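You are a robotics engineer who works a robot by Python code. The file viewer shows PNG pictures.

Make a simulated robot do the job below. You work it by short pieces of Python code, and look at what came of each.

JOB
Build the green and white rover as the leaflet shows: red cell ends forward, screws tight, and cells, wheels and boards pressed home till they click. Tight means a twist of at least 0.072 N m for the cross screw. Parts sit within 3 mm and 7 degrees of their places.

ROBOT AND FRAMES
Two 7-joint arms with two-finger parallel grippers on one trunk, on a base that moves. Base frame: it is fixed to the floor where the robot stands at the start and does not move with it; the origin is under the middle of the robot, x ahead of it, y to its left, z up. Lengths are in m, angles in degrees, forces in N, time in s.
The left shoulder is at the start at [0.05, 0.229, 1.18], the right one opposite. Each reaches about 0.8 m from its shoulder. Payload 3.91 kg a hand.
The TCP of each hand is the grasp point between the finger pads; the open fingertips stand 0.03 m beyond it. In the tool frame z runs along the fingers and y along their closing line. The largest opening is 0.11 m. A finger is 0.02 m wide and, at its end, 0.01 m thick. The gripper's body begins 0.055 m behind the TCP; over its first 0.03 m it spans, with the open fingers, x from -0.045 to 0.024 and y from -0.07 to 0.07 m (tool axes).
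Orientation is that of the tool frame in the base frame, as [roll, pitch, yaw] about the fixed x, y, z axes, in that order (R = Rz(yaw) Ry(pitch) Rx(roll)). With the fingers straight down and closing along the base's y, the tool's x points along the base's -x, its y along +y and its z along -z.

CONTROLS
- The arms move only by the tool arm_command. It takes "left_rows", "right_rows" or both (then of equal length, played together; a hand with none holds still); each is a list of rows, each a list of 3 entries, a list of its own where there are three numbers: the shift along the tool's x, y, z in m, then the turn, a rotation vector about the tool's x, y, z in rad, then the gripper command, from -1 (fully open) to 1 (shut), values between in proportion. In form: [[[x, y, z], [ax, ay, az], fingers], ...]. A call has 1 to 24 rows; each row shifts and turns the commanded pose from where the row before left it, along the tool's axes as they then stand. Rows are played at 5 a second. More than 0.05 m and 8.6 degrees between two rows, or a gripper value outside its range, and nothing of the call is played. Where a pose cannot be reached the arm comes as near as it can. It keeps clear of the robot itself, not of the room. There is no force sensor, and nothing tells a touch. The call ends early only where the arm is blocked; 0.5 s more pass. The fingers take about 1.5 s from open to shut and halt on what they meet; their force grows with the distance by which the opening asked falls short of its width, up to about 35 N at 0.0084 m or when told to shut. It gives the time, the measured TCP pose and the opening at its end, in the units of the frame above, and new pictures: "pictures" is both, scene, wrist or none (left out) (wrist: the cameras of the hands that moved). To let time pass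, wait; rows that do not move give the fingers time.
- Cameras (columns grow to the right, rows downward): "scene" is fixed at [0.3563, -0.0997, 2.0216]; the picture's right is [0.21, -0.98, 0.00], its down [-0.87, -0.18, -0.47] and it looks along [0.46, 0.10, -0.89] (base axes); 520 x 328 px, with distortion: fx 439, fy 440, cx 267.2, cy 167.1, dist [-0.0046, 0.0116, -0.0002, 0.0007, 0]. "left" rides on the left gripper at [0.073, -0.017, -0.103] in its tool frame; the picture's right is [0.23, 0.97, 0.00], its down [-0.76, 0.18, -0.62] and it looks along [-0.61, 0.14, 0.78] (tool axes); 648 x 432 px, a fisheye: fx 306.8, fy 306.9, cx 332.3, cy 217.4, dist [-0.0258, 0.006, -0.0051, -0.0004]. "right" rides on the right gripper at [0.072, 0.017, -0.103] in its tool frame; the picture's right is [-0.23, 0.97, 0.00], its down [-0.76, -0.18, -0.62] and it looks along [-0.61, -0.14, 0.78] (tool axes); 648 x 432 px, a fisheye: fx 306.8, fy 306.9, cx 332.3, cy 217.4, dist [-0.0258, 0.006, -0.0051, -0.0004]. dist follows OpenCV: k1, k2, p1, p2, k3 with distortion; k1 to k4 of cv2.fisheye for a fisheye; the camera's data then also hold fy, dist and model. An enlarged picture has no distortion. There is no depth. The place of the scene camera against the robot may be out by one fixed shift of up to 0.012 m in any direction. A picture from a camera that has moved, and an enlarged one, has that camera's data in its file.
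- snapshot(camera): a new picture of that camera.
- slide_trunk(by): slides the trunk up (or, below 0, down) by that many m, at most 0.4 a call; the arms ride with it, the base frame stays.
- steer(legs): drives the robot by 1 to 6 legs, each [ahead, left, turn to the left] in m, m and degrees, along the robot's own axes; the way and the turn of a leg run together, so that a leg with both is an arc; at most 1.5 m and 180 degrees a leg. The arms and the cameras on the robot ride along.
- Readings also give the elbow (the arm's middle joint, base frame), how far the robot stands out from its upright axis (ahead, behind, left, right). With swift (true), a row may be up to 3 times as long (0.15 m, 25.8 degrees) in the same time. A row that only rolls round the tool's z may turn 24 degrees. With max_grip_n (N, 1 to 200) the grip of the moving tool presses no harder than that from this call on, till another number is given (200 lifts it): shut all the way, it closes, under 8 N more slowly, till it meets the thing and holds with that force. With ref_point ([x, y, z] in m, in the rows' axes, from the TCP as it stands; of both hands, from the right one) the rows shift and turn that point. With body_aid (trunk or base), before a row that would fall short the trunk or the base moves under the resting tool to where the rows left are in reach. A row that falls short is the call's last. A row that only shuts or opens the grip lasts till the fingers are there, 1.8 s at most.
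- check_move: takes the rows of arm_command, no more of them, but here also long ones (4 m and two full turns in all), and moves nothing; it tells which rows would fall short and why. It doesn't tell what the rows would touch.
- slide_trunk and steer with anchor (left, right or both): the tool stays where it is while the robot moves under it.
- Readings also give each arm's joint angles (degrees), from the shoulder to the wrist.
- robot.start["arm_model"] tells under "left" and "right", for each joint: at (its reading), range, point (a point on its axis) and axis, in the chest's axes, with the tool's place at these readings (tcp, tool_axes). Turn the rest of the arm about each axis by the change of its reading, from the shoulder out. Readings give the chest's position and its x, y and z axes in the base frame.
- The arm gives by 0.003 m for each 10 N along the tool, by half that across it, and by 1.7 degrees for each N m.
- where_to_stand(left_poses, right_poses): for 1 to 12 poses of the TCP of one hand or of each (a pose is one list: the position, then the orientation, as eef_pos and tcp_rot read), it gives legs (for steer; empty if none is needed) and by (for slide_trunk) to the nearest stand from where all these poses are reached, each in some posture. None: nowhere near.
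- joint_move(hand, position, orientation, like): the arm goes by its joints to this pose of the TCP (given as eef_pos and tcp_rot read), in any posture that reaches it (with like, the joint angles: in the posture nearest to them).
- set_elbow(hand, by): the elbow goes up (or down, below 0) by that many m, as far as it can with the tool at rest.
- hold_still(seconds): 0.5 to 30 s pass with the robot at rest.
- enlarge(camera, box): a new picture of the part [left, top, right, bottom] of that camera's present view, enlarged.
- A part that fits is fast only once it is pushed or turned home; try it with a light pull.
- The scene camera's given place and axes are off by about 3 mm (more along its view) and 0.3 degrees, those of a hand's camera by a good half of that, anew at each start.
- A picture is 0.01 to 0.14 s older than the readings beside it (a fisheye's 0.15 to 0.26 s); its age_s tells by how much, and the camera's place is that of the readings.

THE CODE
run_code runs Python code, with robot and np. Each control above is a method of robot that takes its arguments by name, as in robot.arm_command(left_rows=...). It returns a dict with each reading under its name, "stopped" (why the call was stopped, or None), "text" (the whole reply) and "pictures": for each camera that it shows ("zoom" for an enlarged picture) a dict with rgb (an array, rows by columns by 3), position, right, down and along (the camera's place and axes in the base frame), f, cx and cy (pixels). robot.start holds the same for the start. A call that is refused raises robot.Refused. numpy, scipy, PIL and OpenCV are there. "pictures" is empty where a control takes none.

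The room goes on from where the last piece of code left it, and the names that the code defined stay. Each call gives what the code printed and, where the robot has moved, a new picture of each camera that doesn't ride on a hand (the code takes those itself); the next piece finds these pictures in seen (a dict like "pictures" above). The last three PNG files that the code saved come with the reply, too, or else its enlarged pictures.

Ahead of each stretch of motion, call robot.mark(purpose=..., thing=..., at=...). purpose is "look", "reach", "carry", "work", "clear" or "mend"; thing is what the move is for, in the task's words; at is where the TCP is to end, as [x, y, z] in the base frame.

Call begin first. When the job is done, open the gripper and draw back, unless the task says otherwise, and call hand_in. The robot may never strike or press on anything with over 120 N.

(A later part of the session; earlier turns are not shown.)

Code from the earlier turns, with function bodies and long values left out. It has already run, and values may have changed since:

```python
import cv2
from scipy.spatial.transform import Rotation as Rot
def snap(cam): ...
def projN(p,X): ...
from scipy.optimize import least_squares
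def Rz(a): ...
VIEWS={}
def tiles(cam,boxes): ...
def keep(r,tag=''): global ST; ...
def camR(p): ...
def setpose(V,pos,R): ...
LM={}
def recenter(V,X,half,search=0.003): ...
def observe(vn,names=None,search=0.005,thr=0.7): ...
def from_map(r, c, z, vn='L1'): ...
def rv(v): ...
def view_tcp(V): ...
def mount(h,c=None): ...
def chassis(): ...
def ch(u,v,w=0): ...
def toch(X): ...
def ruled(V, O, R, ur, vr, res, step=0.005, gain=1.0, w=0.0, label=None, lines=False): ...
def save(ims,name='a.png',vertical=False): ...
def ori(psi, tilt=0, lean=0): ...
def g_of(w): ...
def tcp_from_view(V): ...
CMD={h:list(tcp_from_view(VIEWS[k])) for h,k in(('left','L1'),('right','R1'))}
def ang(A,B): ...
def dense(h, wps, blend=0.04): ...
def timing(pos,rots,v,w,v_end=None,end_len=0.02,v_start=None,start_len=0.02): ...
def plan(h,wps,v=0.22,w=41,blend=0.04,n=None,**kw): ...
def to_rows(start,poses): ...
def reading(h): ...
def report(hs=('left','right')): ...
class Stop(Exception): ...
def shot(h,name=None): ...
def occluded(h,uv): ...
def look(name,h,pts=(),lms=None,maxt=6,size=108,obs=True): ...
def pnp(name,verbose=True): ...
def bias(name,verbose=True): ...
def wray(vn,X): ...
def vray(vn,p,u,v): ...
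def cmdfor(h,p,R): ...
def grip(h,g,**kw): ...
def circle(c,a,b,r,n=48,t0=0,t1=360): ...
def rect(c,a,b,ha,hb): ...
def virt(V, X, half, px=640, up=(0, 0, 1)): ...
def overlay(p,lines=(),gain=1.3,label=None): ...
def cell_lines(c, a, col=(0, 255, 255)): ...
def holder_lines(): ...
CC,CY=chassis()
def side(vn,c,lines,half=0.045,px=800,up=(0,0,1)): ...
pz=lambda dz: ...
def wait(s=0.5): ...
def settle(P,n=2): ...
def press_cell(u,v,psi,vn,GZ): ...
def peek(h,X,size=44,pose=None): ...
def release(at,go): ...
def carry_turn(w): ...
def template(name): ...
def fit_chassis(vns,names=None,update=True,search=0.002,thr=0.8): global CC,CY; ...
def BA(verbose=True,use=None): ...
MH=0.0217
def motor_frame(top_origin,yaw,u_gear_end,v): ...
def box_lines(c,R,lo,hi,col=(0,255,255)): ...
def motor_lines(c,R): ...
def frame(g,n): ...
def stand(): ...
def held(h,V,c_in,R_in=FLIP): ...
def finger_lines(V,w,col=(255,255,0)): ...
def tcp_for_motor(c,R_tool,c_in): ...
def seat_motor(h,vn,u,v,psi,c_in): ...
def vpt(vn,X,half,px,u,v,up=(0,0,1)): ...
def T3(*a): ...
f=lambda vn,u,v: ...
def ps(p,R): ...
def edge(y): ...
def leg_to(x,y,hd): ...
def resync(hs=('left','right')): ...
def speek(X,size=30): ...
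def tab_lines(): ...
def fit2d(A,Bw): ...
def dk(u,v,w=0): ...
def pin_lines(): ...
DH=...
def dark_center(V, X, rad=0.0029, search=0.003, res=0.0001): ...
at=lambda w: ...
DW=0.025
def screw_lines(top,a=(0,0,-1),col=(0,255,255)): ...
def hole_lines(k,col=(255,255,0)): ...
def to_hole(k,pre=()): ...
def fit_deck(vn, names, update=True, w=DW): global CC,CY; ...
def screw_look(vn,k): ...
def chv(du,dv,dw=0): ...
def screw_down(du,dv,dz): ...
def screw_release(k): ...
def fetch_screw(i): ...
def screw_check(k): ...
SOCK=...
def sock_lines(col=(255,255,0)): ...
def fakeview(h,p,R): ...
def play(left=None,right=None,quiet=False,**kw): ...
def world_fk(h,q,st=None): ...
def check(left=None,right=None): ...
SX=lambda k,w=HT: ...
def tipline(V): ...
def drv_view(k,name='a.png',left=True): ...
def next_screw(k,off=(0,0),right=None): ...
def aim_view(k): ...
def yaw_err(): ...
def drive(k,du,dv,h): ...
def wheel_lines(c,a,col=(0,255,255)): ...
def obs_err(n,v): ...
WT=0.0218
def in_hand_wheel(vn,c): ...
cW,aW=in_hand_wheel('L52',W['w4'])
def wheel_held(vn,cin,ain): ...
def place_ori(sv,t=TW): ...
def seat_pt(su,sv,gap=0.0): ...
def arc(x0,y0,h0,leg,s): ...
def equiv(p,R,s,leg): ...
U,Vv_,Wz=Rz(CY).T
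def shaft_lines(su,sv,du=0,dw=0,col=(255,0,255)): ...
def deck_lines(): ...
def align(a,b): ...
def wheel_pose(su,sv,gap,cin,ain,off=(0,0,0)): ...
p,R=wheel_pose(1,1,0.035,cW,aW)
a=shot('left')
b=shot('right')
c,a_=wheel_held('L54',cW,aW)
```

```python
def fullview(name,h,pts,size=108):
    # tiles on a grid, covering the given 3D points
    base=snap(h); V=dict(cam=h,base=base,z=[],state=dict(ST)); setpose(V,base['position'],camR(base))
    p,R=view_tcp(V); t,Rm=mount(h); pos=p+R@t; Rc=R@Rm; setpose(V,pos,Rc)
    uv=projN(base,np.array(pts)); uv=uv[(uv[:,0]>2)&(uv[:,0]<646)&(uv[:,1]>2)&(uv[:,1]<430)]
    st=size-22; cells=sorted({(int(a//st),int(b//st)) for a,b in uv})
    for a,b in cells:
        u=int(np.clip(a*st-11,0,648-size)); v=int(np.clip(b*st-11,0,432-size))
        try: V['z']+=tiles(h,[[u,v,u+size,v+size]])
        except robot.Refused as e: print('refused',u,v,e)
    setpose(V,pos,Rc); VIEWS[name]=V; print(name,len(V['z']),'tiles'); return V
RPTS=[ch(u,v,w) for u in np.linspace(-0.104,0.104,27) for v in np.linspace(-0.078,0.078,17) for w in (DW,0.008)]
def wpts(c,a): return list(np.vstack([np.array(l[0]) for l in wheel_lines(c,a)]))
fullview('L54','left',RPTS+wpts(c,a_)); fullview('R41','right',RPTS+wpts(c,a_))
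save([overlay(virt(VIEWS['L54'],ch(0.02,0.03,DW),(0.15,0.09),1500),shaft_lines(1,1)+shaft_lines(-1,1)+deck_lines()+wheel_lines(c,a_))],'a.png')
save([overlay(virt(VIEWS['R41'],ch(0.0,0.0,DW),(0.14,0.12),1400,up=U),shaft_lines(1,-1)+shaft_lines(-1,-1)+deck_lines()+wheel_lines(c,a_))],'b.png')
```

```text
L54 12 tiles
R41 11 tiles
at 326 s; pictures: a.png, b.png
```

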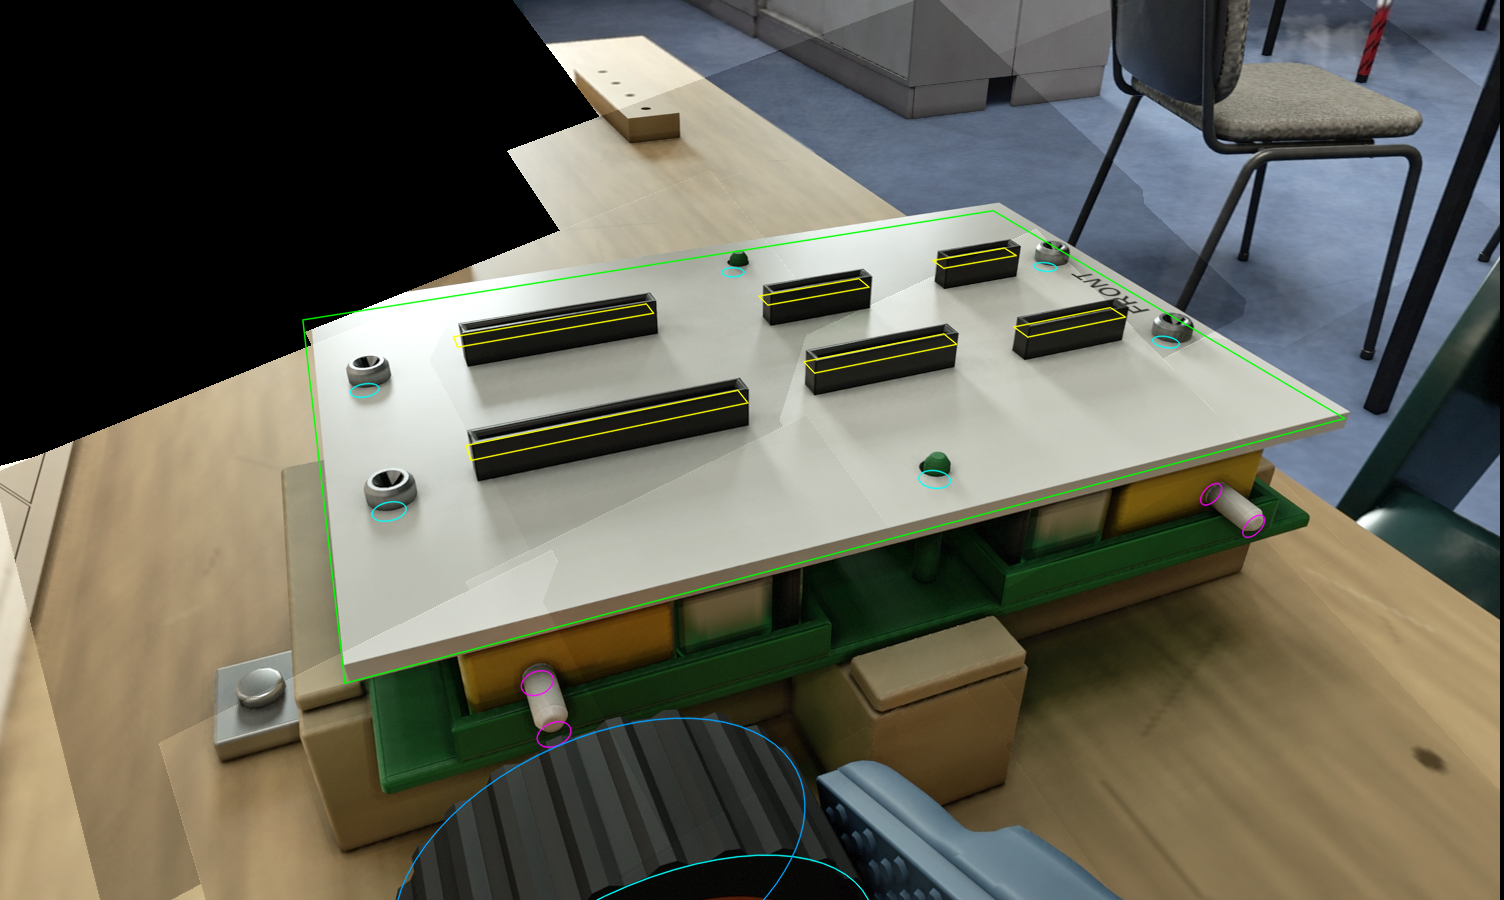

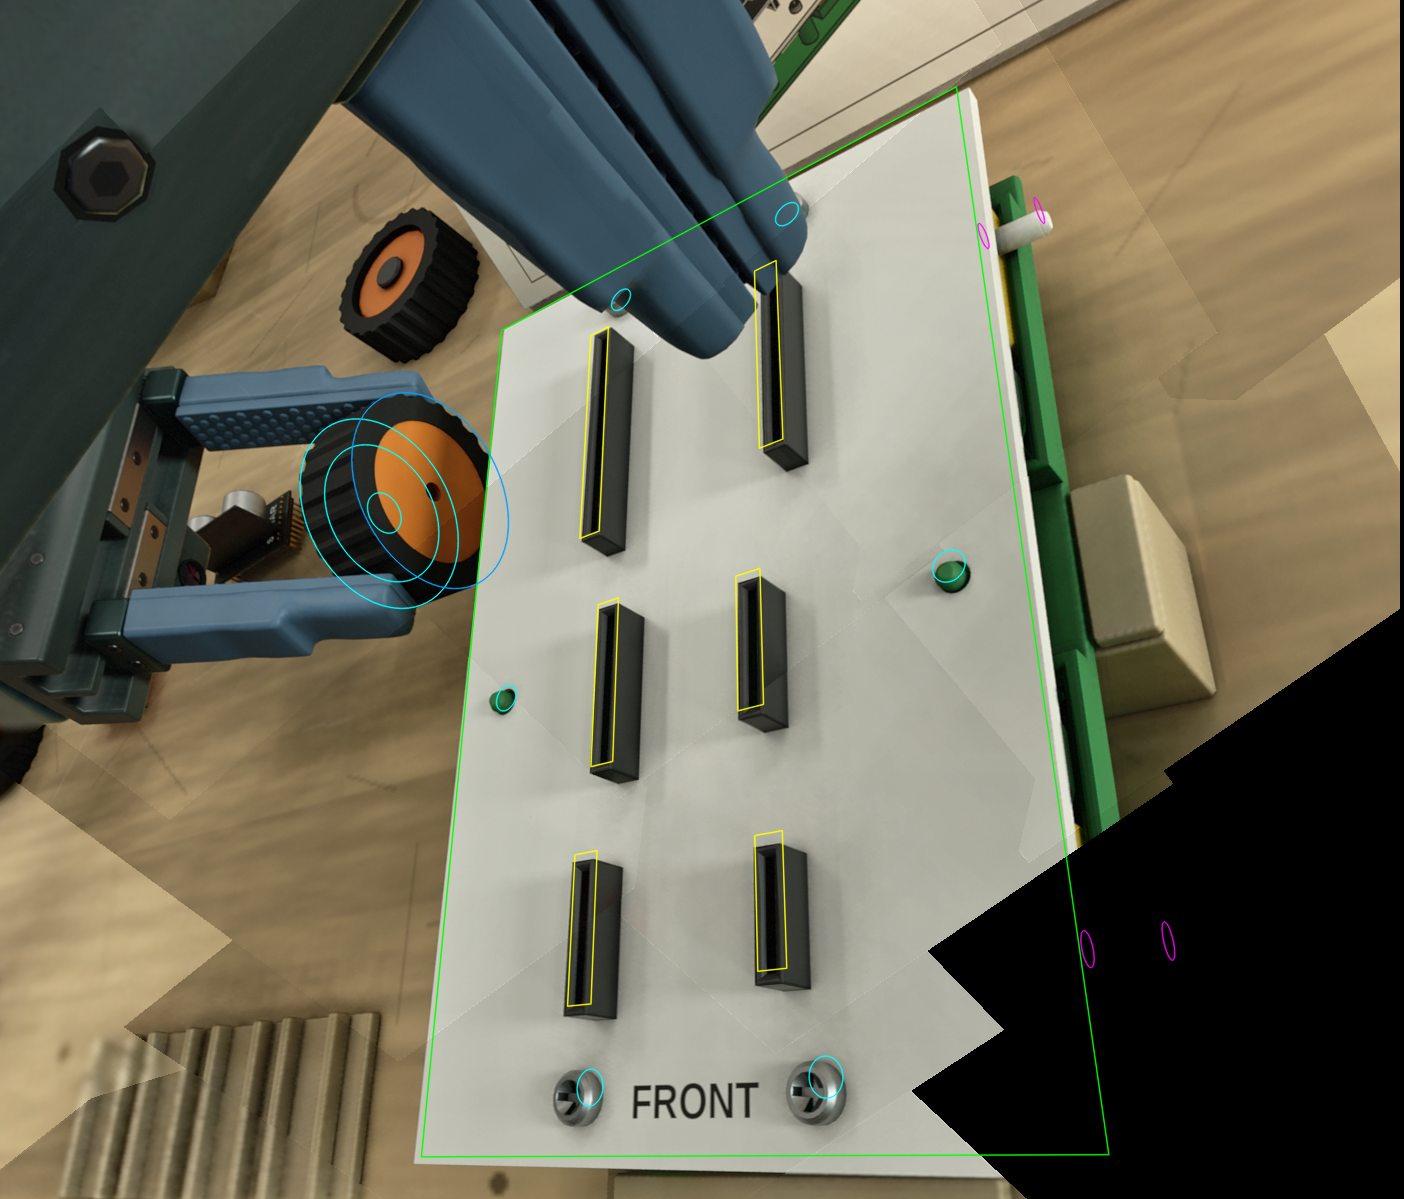

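```python
from scipy.ndimage import gaussian_filter1d
RM=dict(a=0.100,b=0.066,td=0.003,hw=0.00265,hs=0.0085,
 uctl=0.046,vctl=0.023,Lctl=0.0273,Rctl=0.0224,udrv=-0.016,vdrv=0.017,Ldrv=0.0172,Rdrv=0.0134,usen=-0.063,vsen=0.020,Lsen=0.01335,Rsen=0.01085,
 sRL=0.0718,sRR=0.0718,sFL=-0.0718,sFR=-0.0718,sw=-0.01415,rs=0.0027,vtip=0.074,vroot=0.0626,rtip=0.0018,cham=0.0012,
 ro=0.021,wt=0.0218,rh=0.0029,rc=0.0062,hc=0.001)
EX,EY,EZ=np.eye(3)
def seg(A,B,n,m=0.1):
    A=np.array(A,float); B=np.array(B,float); t=np.linspace(m,1-m,n)[:,None]; d=(B-A)/np.linalg.norm(B-A); return A+t*(B-A),np.tile(d,(n,1))
def arcp(c,e1,e2,r,a0,a1,n):
    t=np.radians(np.linspace(a0,a1,n,endpoint=False)+(a1-a0)/n/2)[:,None]; return np.array(c)+r*(np.cos(t)*e1+np.sin(t)*e2),-np.sin(t)*e1+np.cos(t)*e2
def box_sil(lohi,M,o,dens=0.002,skip=()):
    # silhouette edges of a box as primitives (fn, inside point)
    lo,hi=map(np.array,lohi(M)); out=[]
    for ax in range(3):
        j,k=[(1,2),(0,2),(0,1)][ax]
        for sj in (0,1):
            for sk in (0,1):
                fj=(o[j]>hi[j]) if sj else (o[j]<lo[j]); fk_=(o[k]>hi[k]) if sk else (o[k]<lo[k])
                if fj!=fk_:
                    n=int(np.clip((hi[ax]-lo[ax])/dens,3,12))
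                    def fn(M,o,ax=ax,j=j,k=k,sj=sj,sk=sk,n=n):
                        L=lohi(M); A=np.zeros(3); A[j]=L[sj][j]; A[k]=L[sk][k]; B_=A.copy(); A[ax]=L[0][ax]; B_[ax]=L[1][ax]; return seg(A,B_,n,0.15)
                    out.append((fn,(lo+hi)/2))
    return out
def sockbox(k,s): 
    return lambda M:((M['u'+k]-M[('L' if s>0 else 'R')+k],s*M['v'+k]-M['hw'],0),(M['u'+k]+M[('L' if s>0 else 'R')+k],s*M['v'+k]+M['hw'],M['hs']))
def prims_sock(M,o,which=('ctl','drv','sen')):
    return [dict(tag=k+('L' if s>0 else 'R'),fn=fn,inside=c,pol=+1,thr=25) for k in which for s in (1,-1) for fn,c in box_sil(sockbox(k,s),M,o)]
def prims_deck(M,o):
    out=[]
    for ax,s in ((0,1),(0,-1),(1,1),(1,-1)):
        for lev in (0,1):
            vis=s*o[ax]>(M['a'],M['b'])[ax]+0.03
            if lev and not vis: continue
            def fn(M,o,ax=ax,s=s,lev=lev):
                z=-M['td']*lev
                return seg((s*M['a'],-M['b'],z),(s*M['a'],M['b'],z),16,0.03) if ax==0 else seg((-M['a'],s*M['b'],z),(M['a'],s*M['b'],z),22,0.03)
            out.append(dict(tag='deck%d%+d%s'%(ax,s,'b' if lev else 't'),fn=fn,inside=np.array([0,0,-0.0015]),pol=0 if (vis and not lev) else -1,thr=8))
    return out
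def prims_shaft(M,o,key,tip=True):
    s=1 if key[1]=='L' else -1; out=[]; k='s'+key
    for e in (1,-1):
        def fn(M,o,e=e):
            c=np.array([M[k],s*0.069,M['sw']]); d=o-c; d[1]=0; D=np.linalg.norm(d); d/=D; n=np.cross(EY,d)*e; q=M['rs']/D; off=M['rs']*(n*np.sqrt(1-q*q)+d*q)
            return seg(np.array([M[k],s*0.066,M['sw']])+off,np.array([M[k],s*0.072,M['sw']])+off,8,0.0)
        out.append(dict(tag='sh'+key,fn=fn,inside=np.array([M[k],s*0.069,M['sw']]),pol=-1,thr=15,ch=2))
    if tip and s*o[1]>0.10:
        c=np.array([M[k],s*M['vtip'],M['sw']]); d=o-c; d[1]=0; d/=np.linalg.norm(d); n=np.cross(EY,d)
        out.append(dict(tag='tip'+key,fn=lambda M,o:arcp((M[k],s*M['vtip'],M['sw']),-d,n,M['rtip'],-40,40,8),inside=c,pol=-1,thr=15,ch=2))
        out.append(dict(tag='tipc'+key,fn=lambda M,o:arcp((M[k],s*M['vtip'],M['sw']),d,n,M['rtip'],-70,70,8),inside=c,pol=0,thr=3,ch=2,search=0.0005))
        c2=np.array([M[k],s*M['vroot'],M['sw']])
        out.append(dict(tag='root'+key,fn=lambda M,o:arcp((M[k],s*M['vroot'],M['sw']),d,n,M['rs'],-70,70,8),inside=c2,pol=-1,thr=6,ch=2))
    return out
def prims_wheel(M,o):
    # wheel frame: origin centre of the inner face, y outward
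    if o[1]<0: return [dict(tag='w_in',fn=lambda M,o:arcp((0,0,0),EX,EZ,M['ro'],0,360,48),inside=np.zeros(3),pol=-1,thr=20,ch=0),
                       dict(tag='w_hole',fn=lambda M,o:arcp((0,0,0),EX,EZ,M['rh'],0,360,16),inside=np.zeros(3),pol=1,thr=15,ch=0)]
    d=o.copy(); d[1]=0; d/=np.linalg.norm(d); n=np.cross(EY,d)
    return [dict(tag='w_out',fn=lambda M,o:arcp((0,M['wt'],0),EX,EZ,M['ro'],0,360,48),inside=np.array([0,M['wt'],0]),pol=-1,thr=12,ch=0),
            dict(tag='w_cap0',fn=lambda M,o:arcp((0,M['wt'],0),d,n,M['rc'],-80,80,10),inside=np.array([0,M['wt'],0]),pol=1,thr=8,ch=0),
            dict(tag='w_cap1',fn=lambda M,o:arcp((0,M['wt']+M['hc'],0),-d,n,M['rc'],-80,80,10),inside=np.array([0,M['wt'],0]),pol=1,thr=8,ch=0)]
def detect(V,pose,prims,M,search):
    O,R=pose; o=R.T@(V['pos']-O); obs=[]
    for P in prims:
        X,T=P['fn'](M,o); Xw=O+X@R.T; Tw=T@R.T; ins=O+R@P['inside']; idx=[]; D=[]; S=min(search,P.get('search',1))
        for i,(x,t) in enumerate(zip(Xw,Tw)):
            r=x-V['pos']; r/=np.linalg.norm(r); n=np.cross(t,r)
            if np.linalg.norm(n)<0.15: continue
            n/=np.linalg.norm(n)
            if n@(x-ins)<0: n=-n
            best=None
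            for p in V['z']:
                if (x-p['position'])@p['along']<=0: continue
                uv=projN(p,np.array([x-n*S,x+n*S])); H,W_=p['rgb'].shape[:2]; m=min(uv.min(),W_-1-uv[:,0].max(),H-1-uv[:,1].max())
                if m>3 and (best is None or m+p['f']>best[0]): best=(m+p['f'],p)
            if best is None: continue
            p=best[1]; px=np.linalg.norm(x-V['pos'])/p['f']; s=np.arange(-S-4*px,S+4*px,px/2)
            G=x+s[None,:,None]*n+(np.array([-1.5,0,1.5])*px)[:,None,None]*t
            uv=projN(p,G).astype(np.float32); im=cv2.remap(p['rgb'],uv[...,0],uv[...,1],cv2.INTER_CUBIC,borderMode=cv2.BORDER_REPLICATE).astype(float).mean(0)
            pr=im[:,P['ch']] if 'ch' in P else im.mean(1); g=gaussian_filter1d(pr,1.5,order=1)*6
            g=np.abs(g) if P['pol']==0 else g*P['pol']; g2=g.copy(); g2[:7]=0; g2[-7:]=0; j=int(np.argmax(g2))
            if g[j]<P['thr'] or g[j]<g[j-1] or g[j]<g[j+1]: continue
            dj=0.5*(g[j-1]-g[j+1])/(g[j-1]-2*g[j]+g[j+1]-1e-9); y=x+(s[j]+dj*px/2)*n-V['pos']; idx.append(i); D.append(V['R'].T@y/np.linalg.norm(y))
        if idx: obs.append((P,np.array(idx),np.array(D)))
    return obs
def eres(obs,vp,pose,M):
    O,R=pose; o=R.T@(vp[0]-O); out=[]
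    for P,idx,D in obs:
        X,T=P['fn'](M,o); d=D@(R.T@vp[1]).T; n=np.cross(T[idx],d); n/=np.linalg.norm(n,axis=1,keepdims=True); out.append(((X[idx]-o)*n).sum(1))
    return out
def efit(links,OB,M,free_v=(),free_o=(),free_m=(),sv=(0.001,0.002),so=(0.003,0.02),sm=0.001,verbose=True,prior_v=None):
    # links: (view name, object name, obs)
    v0={n:(VIEWS[n]['pos'].copy(),VIEWS[n]['R'].copy()) for n,_,_ in links}
    pv={}
    for n in free_v:
        V=VIEWS[n]
        if V['cam']=='scene': pv[n]=v0[n]
        else: p,R=view_tcp(V); t,Rm=mount(V['cam']); pv[n]=(p+R@t,R@Rm)
    def unpack(x):
        i=0; vs=dict(v0); ob=dict(OB); m=dict(M)
        for n in free_v: vs[n]=(v0[n][0]+x[i:i+3],rv(x[i+3:i+6])@v0[n][1]); i+=6
        for n in free_o: ob[n]=(OB[n][0]+x[i:i+3],rv(x[i+3:i+6])@OB[n][1]); i+=6
        for k in free_m: m[k]=M[k]+x[i]; i+=1
        return vs,ob,m
    def f(x):
        vs,ob,m=unpack(x); e=np.concatenate([r for vn,on,obs in links for r in eres(obs,vs[vn],ob[on],m)])/0.0001
        out=[np.sign(e)*np.sqrt(np.log1p(e*e))]
        for n in free_v: out+=[(vs[n][0]-pv[n][0])/sv[0],Rot.from_matrix(vs[n][1]@pv[n][1].T).as_rotvec()/sv[1]]
        i=6*len(free_v)
        for n in free_o: out+=[x[i:i+3]/so[0],x[i+3:i+6]/so[1]]; i+=6
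        out.append(x[i:]/sm); return np.concatenate(out)
    n=6*len(free_v)+6*len(free_o)+len(free_m)
    s=least_squares(f,np.zeros(n),x_scale=0.001,max_nfev=40); vs,ob,m=unpack(s.x)
    for n_ in free_v: setpose(VIEWS[n_],*vs[n_])
    OB.update(ob); M.update(m)
    if verbose:
        for vn,on,obs in links:
            tg={}
            for (P,_,_),r in zip(obs,eres(obs,vs[vn],ob[on],m)): tg.setdefault(P['tag'],[]).extend(r)
            print(vn,on,{k:(len(r),round(float(np.median(np.abs(r)))*1000,2)) for k,r in tg.items()})
        for n_ in free_v: print(n_,'moved from reading',np.round((vs[n_][0]-pv[n_][0])*1000,2),np.round(np.degrees(Rot.from_matrix(vs[n_][1]@pv[n_][1].T).as_rotvec()),2))
    try: efit.cov=np.linalg.inv(s.jac.T@s.jac)
    except Exception: pass
    return s
OB={'rover':(ch(0,0,DW),Rz(CY))}
def loc(vn,on): return OB[on][1].T@(VIEWS[vn]['pos']-OB[on][0])
import time; t0=time.time()
vs=['L53','L54','R41']
for S in (0.0035,0.0015):
    L=[(v,'rover',detect(VIEWS[v],OB['rover'],prims_sock(RM,loc(v,'rover')),RM,S)) for v in vs]
    efit(L,OB,RM,free_v=vs,free_o=['rover'],free_m=['hw','hs']+[p+k for k in('ctl','drv','sen') for p in 'vLR']+['uctl','usen'] if S<0.003 else [])
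print(time.time()-t0, toch(OB['rover'][0]), np.degrees(Rot.from_matrix(OB['rover'][1]).as_rotvec()),{k:round(v*1000,2) for k,v in RM.items()})
```

```text
L53 rover {'ctlL': (38, 0.13), 'ctlR': (38, 0.1), 'drvL': (38, 0.07), 'drvR': (38, 0.09), 'senL': (38, 0.07), 'senR': (34, 0.08)}
L54 rover {'ctlL': (36, 0.18), 'ctlR': (37, 0.09), 'drvL': (36, 0.05), 'drvR': (38, 0.09), 'senL': (38, 0.09), 'senR': (33, 0.09)}
R41 rover {'ctlL': (38, 0.05), 'ctlR': (33, 0.12), 'drvL': (38, 0.06), 'drvR': (38, 0.1), 'senL': (38, 0.08), 'senR': (34, 0.07)}
L53 moved from reading [ 0.08  0.19 -0.73] [0.05 0.07 0.22]
L54 moved from reading [-0.06 -0.06  0.06] [ 0.15 -0.09 -0.09]
R41 moved from reading [ 0.1  -0.03  0.65] [-0.12 -0.01 -0.13]
L53 rover {'ctlL': (38, 0.03), 'ctlR': (38, 0.02), 'drvL': (38, 0.02), 'drvR': (38, 0.03), 'senL': (38, 0.02), 'senR': (34, 0.03)}
L54 rover {'ctlL': (38, 0.01), 'ctlR': (38, 0.02), 'drvL': (38, 0.01), 'drvR': (38, 0.02), 'senL': (38, 0.02), 'senR': (34, 0.02)}
R41 rover {'ctlL': (38, 0.02), 'ctlR': (34, 0.03), 'drvL': (38, 0.02), 'drvR': (38, 0.01), 'senL': (38, 0.03), 'senR': (34, 0.04)}
L53 moved from reading [ 0.01  0.13 -0.85] [-0.04  0.12  0.24]
L54 moved from reading [-0.08 -0.26  0.3 ] [ 0.09 -0.06 -0.1 ]
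R41 moved from reading [0.06 0.12 0.49] [ 0.01 -0.08 -0.13]
32.14308524131775 [-0.0015 -0.0013  0.0268] [-0.0723  0.0125  4.1856] {'a': 100.0, 'b': 66.0, 'td': 3.0, 'hw': np.float64(2.53), 'hs': np.float64(8.39), 'uctl': np.float64(45.99), 'vctl': np.float64(22.97), 'Lctl': np.float64(27.38), 'Rctl': np.float64(22.27), 'udrv': -16.0, 'vdrv': np.float64(16.99), 'Ldrv': np.float64(17.18), 'Rdrv': np.float64(13.34), 'usen': np.float64(-63.01), 'vsen': np.float64(19.99), 'Lsen': np.float64(13.38), 'Rsen': np.float64(10.84), 'sRL': 71.8, 'sRR': 71.8, 'sFL': -71.8, 'sFR': -71.8, 'sw': -14.15, 'rs': 2.7, 'vtip': 74.0, 'vroot': 62.6, 'rtip': 1.8, 'cham': 1.2, 'ro': 21.0, 'wt': 21.8, 'rh': 2.9, 'rc': 6.2, 'hc': 1.0}
at 326 s; pictures: none, as the robot has not moved
```

```python
def show(vn,links,X,half,px=700,up=(0,0,1),gain=1.3):
    V=VIEWS[vn]; p=virt(V,X,half,px,up); img=overlay(p,[],gain,vn)
    for v,on,obs in links:
        if v!=vn: continue
        O,R=OB[on]; o=loc(vn,on)
        for P,idx,D in obs:
            Xm,_=P['fn'](RM,o); uv=projN(p,O+Xm@R.T)
            for a in uv: cv2.circle(img,(int(a[0]*16),int(a[1]*16)),40,(0,255,0),1,cv2.LINE_AA,4)
            for a in projN(p,V['pos']+0.2*D@V['R'].T): cv2.circle(img,(int(a[0]*16),int(a[1]*16)),18,(255,0,255),-1,cv2.LINE_AA,4)
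    return img
def rov(u,v,w=0): return OB['rover'][0]+OB['rover'][1]@np.array([u,v,w])
def torov(X): return OB['rover'][1].T@(np.array(X)-OB['rover'][0])
c,a_=wheel_held('L54',cW,aW); OB['wheel']=(c-a_*WT/2,align(EY,a_))
L0=L
SH={'L53':['RL','FL'],'L54':['RL','FL'],'R41':['RR']}
L=[(v,'rover',detect(VIEWS[v],OB['rover'],prims_deck(RM,loc(v,'rover')),RM,0.0009)+detect(VIEWS[v],OB['rover'],[p for k in SH[v] for p in prims_shaft(RM,loc(v,'rover'),k)],RM,0.002)) for v in vs]
L+=[(v,'wheel',detect(VIEWS[v],OB['wheel'],prims_wheel(RM,loc(v,'wheel')),RM,0.002)) for v in ('L54','R41')]
save([show('L54',L,rov(0.072,0.07,-0.014),0.014,520),show('L54',L,rov(-0.072,0.07,-0.014),0.014,520),show('R41',L,rov(0.072,-0.07,-0.014),0.014,520,up=U)],'a.png')
save([show('L54',L,c+a_*WT/2,0.03,760),show('R41',L,c-a_*WT/2,0.03,760)],'b.png')
save([show('L54',L,rov(0.02,0.02),(0.14,0.07),1500)],'c.png')
```

```text
at 326 s; pictures: a.png, b.png, c.png
```

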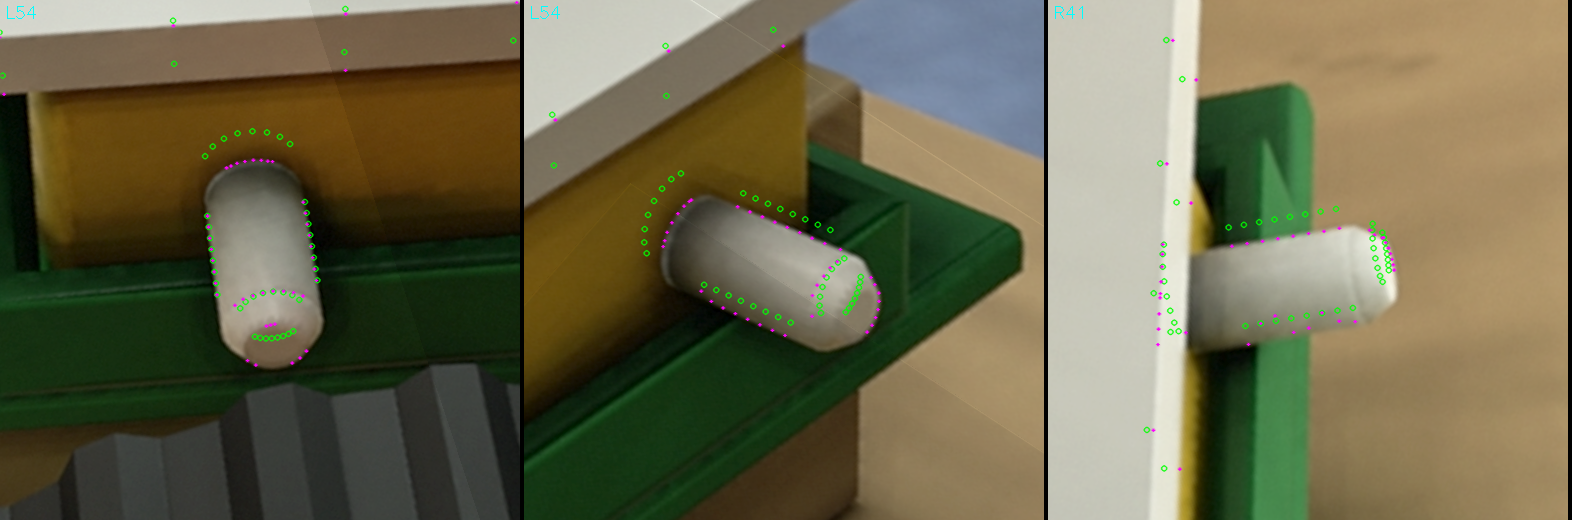

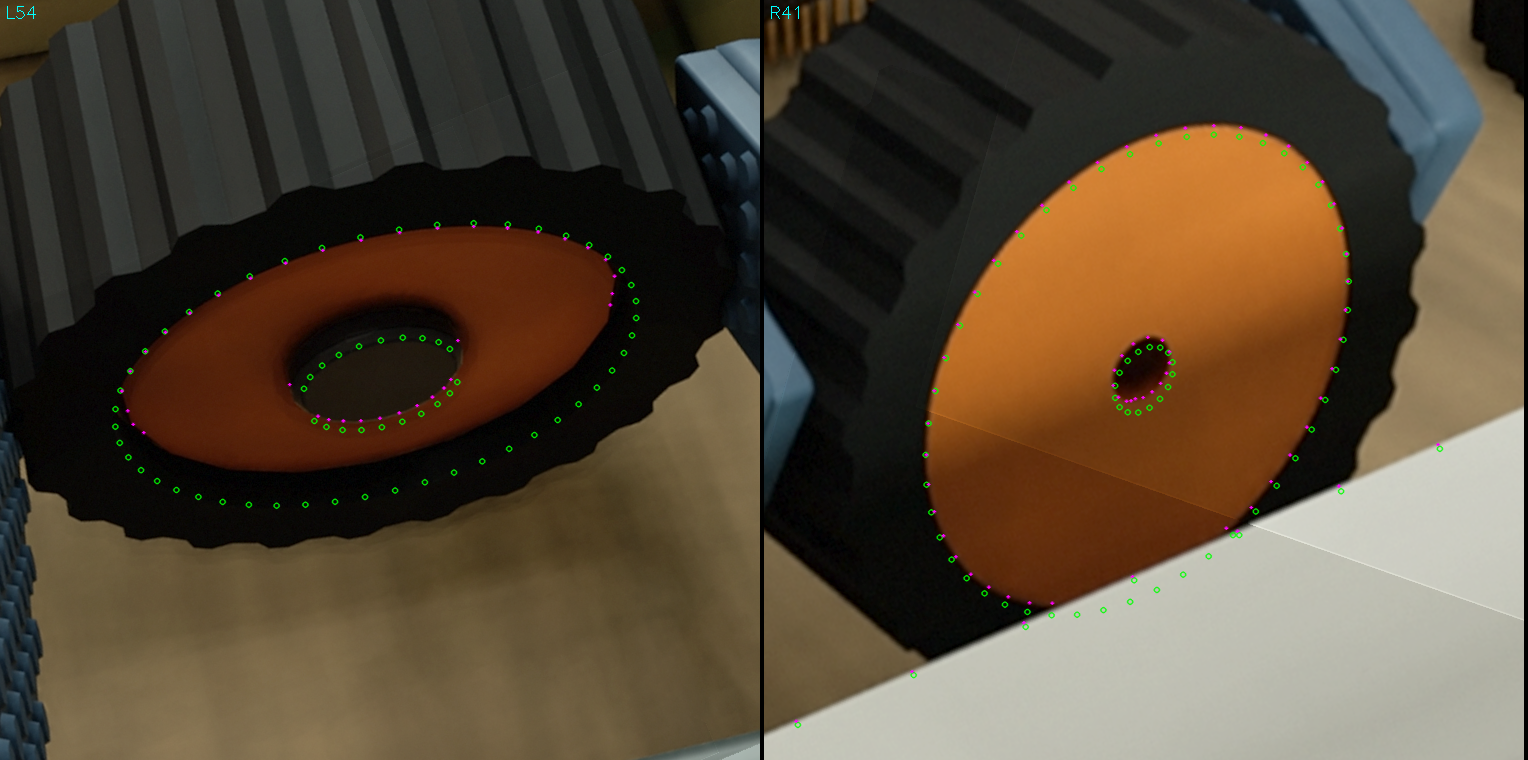

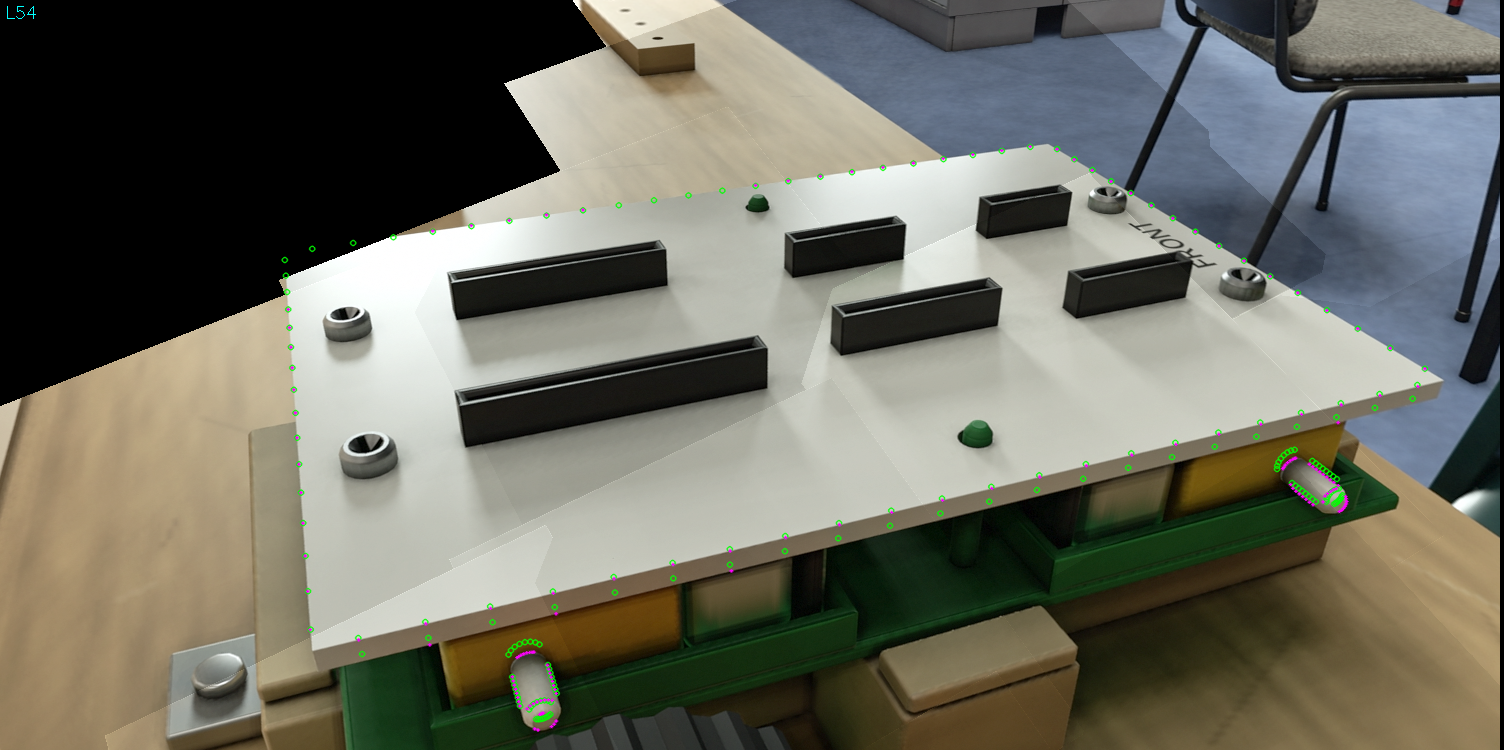

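```python
RM.update(wrec=0.019,hc=0.0033,td=0.0032,sw=-0.0157,vtip=0.0748,vroot=0.063)
def prims_wheel(M,o):
    if o[1]<0: return [dict(tag='w_in',fn=lambda M,o:arcp((0,0,0),EX,EZ,M['ro'],0,360,48),inside=np.zeros(3),pol=-1,thr=20,ch=0),
                       dict(tag='w_hole',fn=lambda M,o:arcp((0,0,0),EX,EZ,M['rh'],0,360,16),inside=np.zeros(3),pol=1,thr=15,ch=0)]
    d=o.copy(); d[1]=0; d/=np.linalg.norm(d); n=np.cross(EY,d); c=np.array([0,M['wt'],0])
    return [dict(tag='w_lip',fn=lambda M,o:arcp((0,M['wt'],0),d,n,M['ro'],-80,80,24),inside=c,pol=-1,thr=8,ch=0),
            dict(tag='w_rec',fn=lambda M,o:arcp((0,M['wrec'],0),-d,n,M['ro'],-80,80,24),inside=c,pol=-1,thr=8,ch=0),
            dict(tag='w_cap1',fn=lambda M,o:arcp((0,M['wrec']+M['hc'],0),-d,n,M['rc'],-85,85,12),inside=c,pol=1,thr=8,ch=0)]
def links_for(vs,SH,WV,S=1.0):
    L=[(v,'rover',detect(VIEWS[v],OB['rover'],prims_sock(RM,loc(v,'rover'),FREE_SOCK)+prims_deck(RM,loc(v,'rover')),RM,0.0007*S)+detect(VIEWS[v],OB['rover'],[p for k in SH.get(v,()) for p in prims_shaft(RM,loc(v,'rover'),k) if p['tag'][:4]!='root'],RM,0.001*S)) for v in vs]
    return L+[(v,'wheel',detect(VIEWS[v],OB['wheel'],prims_wheel(RM,loc(v,'wheel')),RM,0.001*S)) for v in WV]
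FREE_SOCK=('ctl','drv','sen')
for S in (1.2,0.6):
    L=links_for(vs,SH,('L54','R41'),S)
    efit(L,OB,RM,free_v=vs,free_o=['rover','wheel'],free_m=['a','b','td','sRL','sFL','sRR','sw','rs','vtip','rtip','ro','wt','wrec','rh','rc','hc'],verbose=S<1)
print({k:round(float(v)*1000,2) for k,v in RM.items()}); print('sd',np.round(np.sqrt(np.diag(efit.cov))[-16:]*1000,2))
def wheel_rel():
    O,R=OB['wheel']; print('wheel inner centre in rover mm',np.round(torov(O)*1000,2),'axis',np.round(np.degrees(OB['rover'][1].T@R[:,1]),2))
wheel_rel()
save([show('L54',L,rov(0.072,0.07,-0.014),0.014,520),show('L54',L,rov(-0.072,0.07,-0.014),0.014,520),show('R41',L,rov(0.072,-0.07,-0.014),0.014,520,up=U)],'a.png')
save([show('L54',L,c+a_*WT/2,0.03,760),show('R41',L,c-a_*WT/2,0.03,760)],'b.png')
```

```text
L53 rover {'ctlL': (38, 0.03), 'ctlR': (38, 0.02), 'drvL': (38, 0.03), 'drvR': (38, 0.03), 'senL': (38, 0.03), 'senR': (34, 0.02), 'deck0+1t': (10, 0.09), 'deck0-1t': (16, 0.02), 'deck1+1t': (22, 0.02), 'deck1+1b': (21, 0.01), 'deck1-1t': (14, 0.03), 'shRL': (16, 0.01), 'tipRL': (8, 0.01), 'tipcRL': (8, 0.06), 'shFL': (16, 0.03), 'tipFL': (8, 0.03), 'tipcFL': (8, 0.1)}
L54 rover {'ctlL': (38, 0.02), 'ctlR': (38, 0.02), 'drvL': (38, 0.02), 'drvR': (38, 0.02), 'senL': (37, 0.02), 'senR': (34, 0.02), 'deck0+1t': (13, 0.03), 'deck0-1t': (16, 0.04), 'deck1+1t': (22, 0.01), 'deck1+1b': (20, 0.02), 'deck1-1t': (15, 0.01), 'shRL': (16, 0.02), 'tipRL': (8, 0.04), 'tipcRL': (8, 0.02), 'shFL': (16, 0.01), 'tipFL': (8, 0.02), 'tipcFL': (8, 0.24)}
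R41 rover {'ctlL': (38, 0.02), 'ctlR': (34, 0.03), 'drvL': (38, 0.02), 'drvR': (38, 0.02), 'senL': (37, 0.03), 'senR': (34, 0.03), 'deck0+1t': (8, 0.07), 'deck0-1t': (14, 0.02), 'deck1+1t': (22, 0.02), 'deck1-1t': (17, 0.07), 'deck1-1b': (17, 0.06), 'shRR': (15, 0.03), 'tipRR': (8, 0.51), 'tipcRR': (8, 0.09)}
L54 wheel {'w_lip': (21, 0.02), 'w_rec': (24, 0.08), 'w_cap1': (12, 0.02)}
R41 wheel {'w_in': (42, 0.03), 'w_hole': (16, 0.12)}
L53 moved from reading [-0.08  0.14 -0.76] [-0.02  0.11  0.26]
L54 moved from reading [ 0.05 -0.26  0.25] [ 0.09 -0.05 -0.11]
R41 moved from reading [0.08 0.18 0.57] [-0.01 -0.08 -0.15]
{'a': 100.01, 'b': 66.45, 'td': 3.98, 'hw': 2.53, 'hs': 8.39, 'uctl': 45.99, 'vctl': 22.97, 'Lctl': 27.38, 'Rctl': 22.27, 'udrv': -16.0, 'vdrv': 16.99, 'Ldrv': 17.18, 'Rdrv': 13.34, 'usen': -63.01, 'vsen': 19.99, 'Lsen': 13.38, 'Rsen': 10.84, 'sRL': 71.64, 'sRR': 72.29, 'sFL': -72.89, 'sFR': -71.8, 'sw': -16.07, 'rs': 2.7, 'vtip': 74.49, 'vroot': 63.0, 'rtip': 1.66, 'cham': 1.2, 'ro': 20.92, 'wt': 22.48, 'rh': 2.81, 'rc': 6.4, 'hc': 3.47, 'wrec': 18.56}
sd [0.02 0.02 0.03 0.03 0.09 0.1  0.08 0.01 0.07 0.02 0.03 0.18 0.16 0.05 0.11 0.11]
wheel inner centre in rover mm [ 69.77 104.59 -14.07] axis [-0.55 57.29  0.57]
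at 326 s; pictures: a.png, b.png
```

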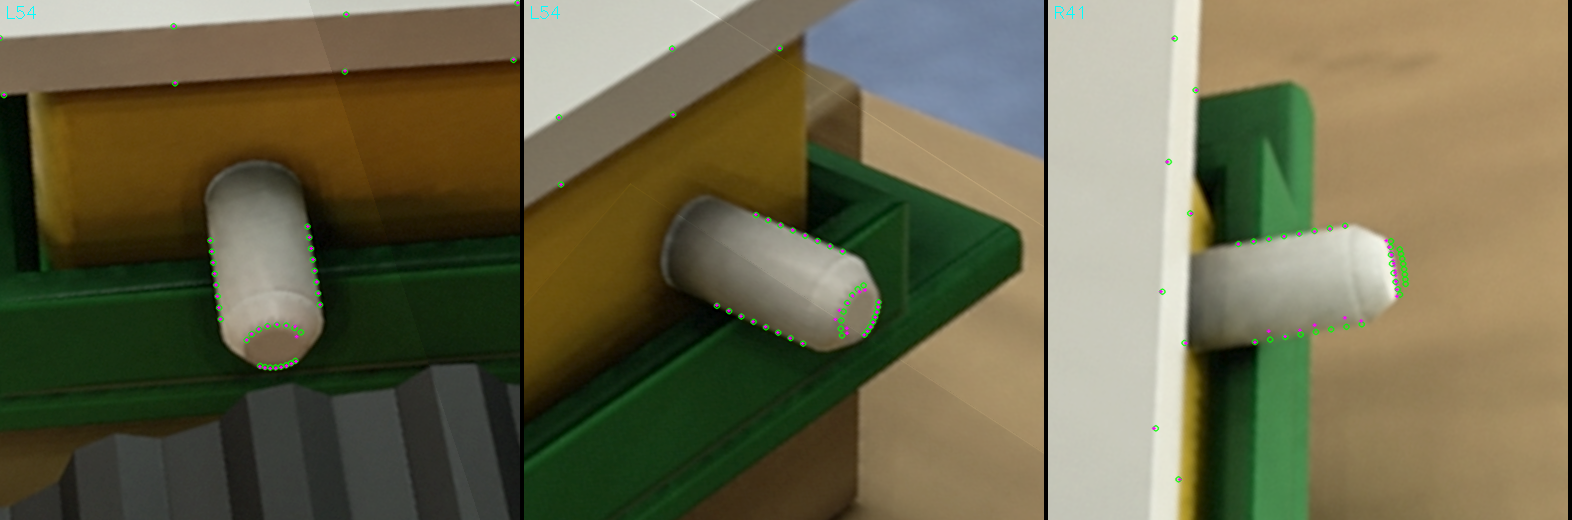

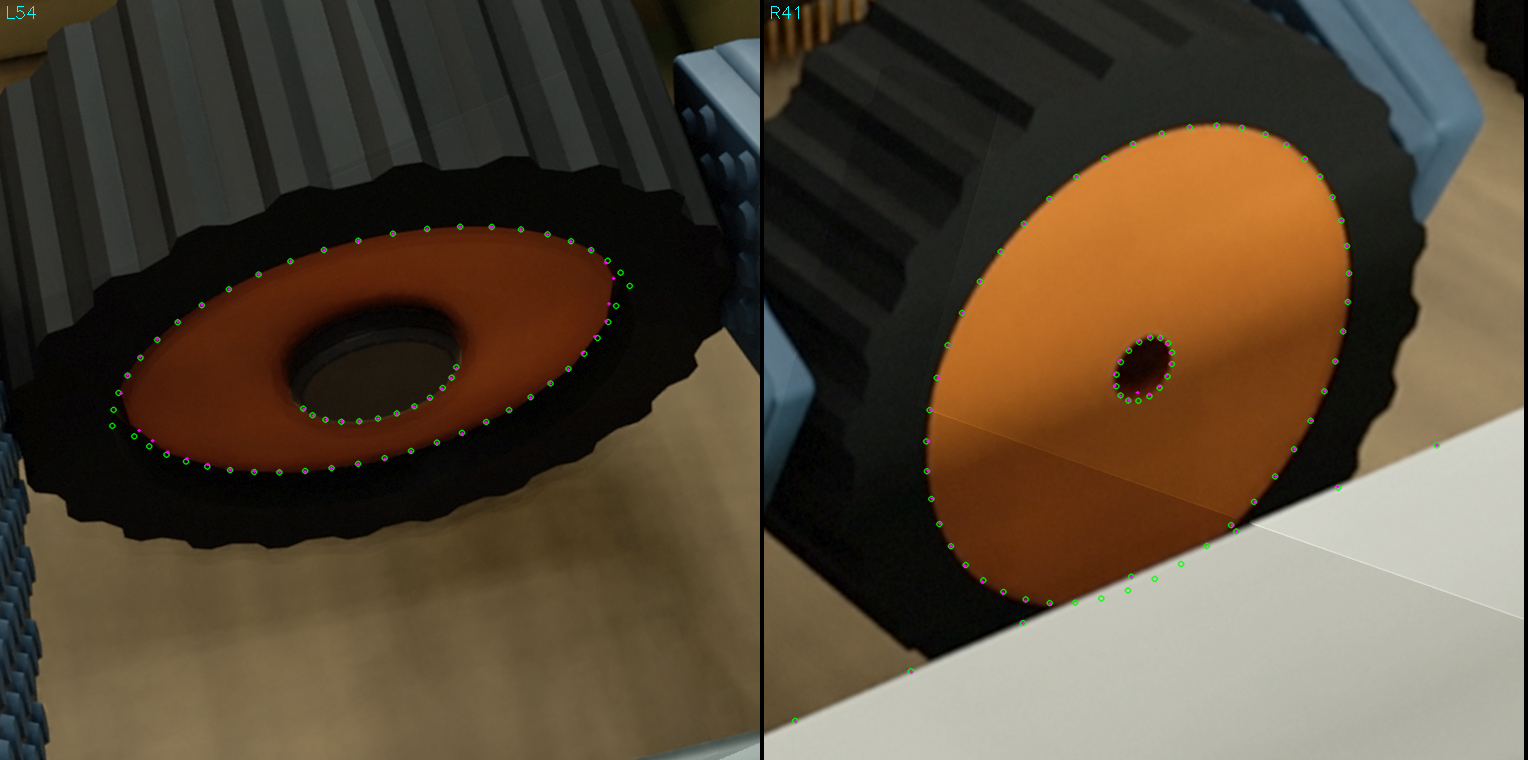

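```python
HELD={}
def hold(on,vn):
    V=VIEWS[vn]; p,R=tcp_from_view(V); O,Ro=OB[on]; HELD[on]=(V['cam'],R.T@(O-p),R.T@Ro); print(on,'in hand',np.round(HELD[on][1]*1000,2),'y axis',np.round(HELD[on][2][:,1],4))
def carried(on,vn):
    p,R=tcp_from_view(VIEWS[vn]); OB[on]=(p+R@HELD[on][1],R@HELD[on][2])
def cmd_delta(on,vn,O_des,dR=np.eye(3)):
    # command that takes the held object's origin to O_des, turned by dR, going by the view vn
    V=VIEWS[vn]; h=V['cam']; p,R=tcp_from_view(V); cp,cR=V['state']['cmd'][h]
    p_des=O_des-dR@R@HELD[on][1]; return cp+(p_des-p),dR@cR
hold('wheel','L54')
def wheel_cmd(vn,key,v):
    s=1 if key[1]=='L' else -1; dR=align(OB['wheel'][1][:,1],s*OB['rover'][1][:,1])
    return cmd_delta('wheel',vn,rov(RM['s'+key],s*v,RM['sw']),dR)
p,R=wheel_cmd('L54','RL',0.078); print(p-CMD['left'][0])
pm,_=wheel_cmd('L54','RL',0.092)
robot.mark(purpose='carry',thing='wheel',at=p.tolist())
play(left=settle(plan('left',[(pm,R,1),(p,R,1)],v=0.05,blend=0.01)))
def refit(vn,h,sh=(),wheel=True,others=(),free_rover=False):
    if wheel:
        V=dict(cam=h); 
    fullview(vn,h,[rov(u,v,w) for u in np.linspace(-0.104,0.104,27) for v in np.linspace(-0.078,0.078,17) for w in (0,-0.017)]+(wpts(*held_now(h)) if wheel else []))
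    for S in (0.003,0.0008):
        L=[(vn,'rover',detect(VIEWS[vn],OB['rover'],prims_sock(RM,loc(vn,'rover'),FREE_SOCK)+(prims_deck(RM,loc(vn,'rover')) if S<0.002 else []),RM,S))]
        efit(L,OB,RM,free_v=[vn],verbose=S<0.002)
    return L
def held_now(h):
    p,R=reading(h); O=p+R@HELD['wheel'][1]; a=R@HELD['wheel'][2][:,1]; return O+a*WT/2,a
L=refit('L55','left'); carried('wheel','L55'); wheel_rel(); print('shaft',RM['sRL']*1000,RM['sw']*1000)
Lw=[('L55','wheel',detect(VIEWS['L55'],OB['wheel'],prims_wheel(RM,loc('L55','wheel')),RM,0.0008))]
print([(P['tag'],np.round(np.median(r)*1000,2)) for (P,_,_),r in zip(Lw[0][2],eres(Lw[0][2],(VIEWS['L55']['pos'],VIEWS['L55']['R']),OB['wheel'],RM))])
Vs=speek(rov(0.072,0.075,-0.01),30)
save([show('L55',L+Lw,rov(0.06,0.07,0),(0.07,0.05),900),overlay(virt(Vs,rov(0.072,0.075,-0.01),0.045,640,up=U),[])],'a.png')
```

```text
wheel in hand [ 3.88 -0.13 36.4 ] y axis [-0.4652 -0.0036 -0.8852]
[ 0.0041 -0.0262 -0.0023]
left t 327.7 pos [0.8226 0.103  0.9111] err mm [-2.3 -0.3 -0.2] rot err [ 0.28  0.02 -0.11] w 0.0565 q [78.3, 19.2, -105.6, 68.4, -21.5, 45.0, -94.2]
L55 12 tiles
L55 rover {'ctlL': (38, 0.03), 'ctlR': (38, 0.02), 'drvL': (38, 0.01), 'drvR': (38, 0.02), 'senL': (38, 0.02), 'senR': (34, 0.01), 'deck0+1t': (16, 0.02), 'deck0-1t': (16, 0.02), 'deck1+1t': (22, 0.02), 'deck1+1b': (20, 0.02), 'deck1-1t': (19, 0.01)}
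L55 moved from reading [ 1.26 -0.9   0.91] [-0.1   0.01 -0.14]
wheel inner centre in rover mm [ 72.5   77.46 -17.23] axis [ 0.02 57.3   0.06]
shaft 71.63756018249724 -16.067916362328813
[('w_lip', np.float64(-0.01)), ('w_rec', np.float64(0.02)), ('w_cap1', np.float64(-0.01))]
at 328 s; pictures: scene, a.png
```

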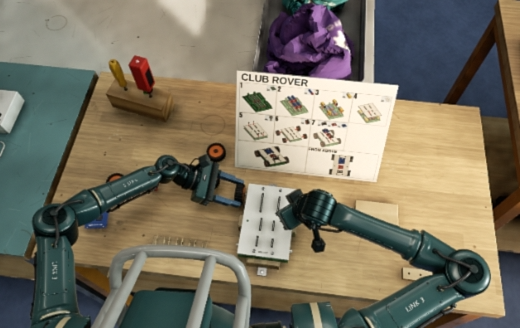

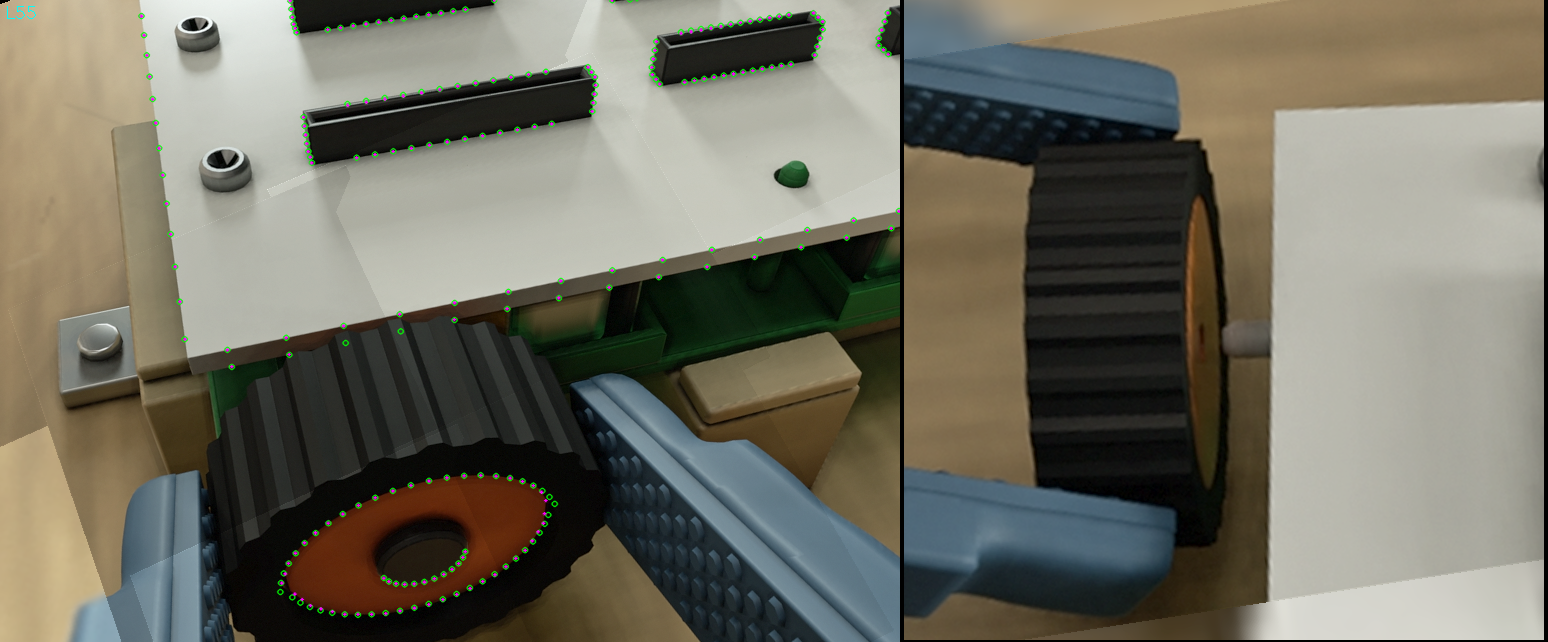

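```python
p,R=wheel_cmd('L55','RL',0.0752); print(np.round((p-CMD['left'][0])*1000,2))
robot.mark(purpose='carry',thing='wheel',at=p.tolist())
play(left=settle([(p,R,1)]))
L=refit('L56','left'); carried('wheel','L56'); wheel_rel()
Vs=speek(rov(0.072,0.075,-0.01),30)
save([overlay(virt(Vs,rov(0.072,0.075,-0.01),0.04,640,up=U),[])],'a.png')
```

```text
[-0.71 -2.3   1.12]
left t 328.4 pos [0.8215 0.1001 0.9124] err mm [-2.7 -0.9 -0. ] rot err [ 0.34  0.07 -0.12] w 0.0565 q [78.5, 19.3, -105.6, 69.0, -21.6, 44.5, -93.8]
L56 12 tiles
L56 rover {'ctlL': (38, 0.03), 'ctlR': (38, 0.02), 'drvL': (38, 0.03), 'drvR': (38, 0.02), 'senL': (38, 0.01), 'senR': (34, 0.01), 'deck0+1t': (16, 0.02), 'deck0-1t': (16, 0.02), 'deck1+1t': (20, 0.02), 'deck1+1b': (18, 0.02), 'deck1-1t': (19, 0.01)}
L56 moved from reading [1.27 0.16 0.92] [-0.05  0.01 -0.11]
wheel inner centre in rover mm [ 71.48  75.84 -15.45] axis [-0.02 57.3   0.06]
at 328 s; pictures: scene, a.png
```

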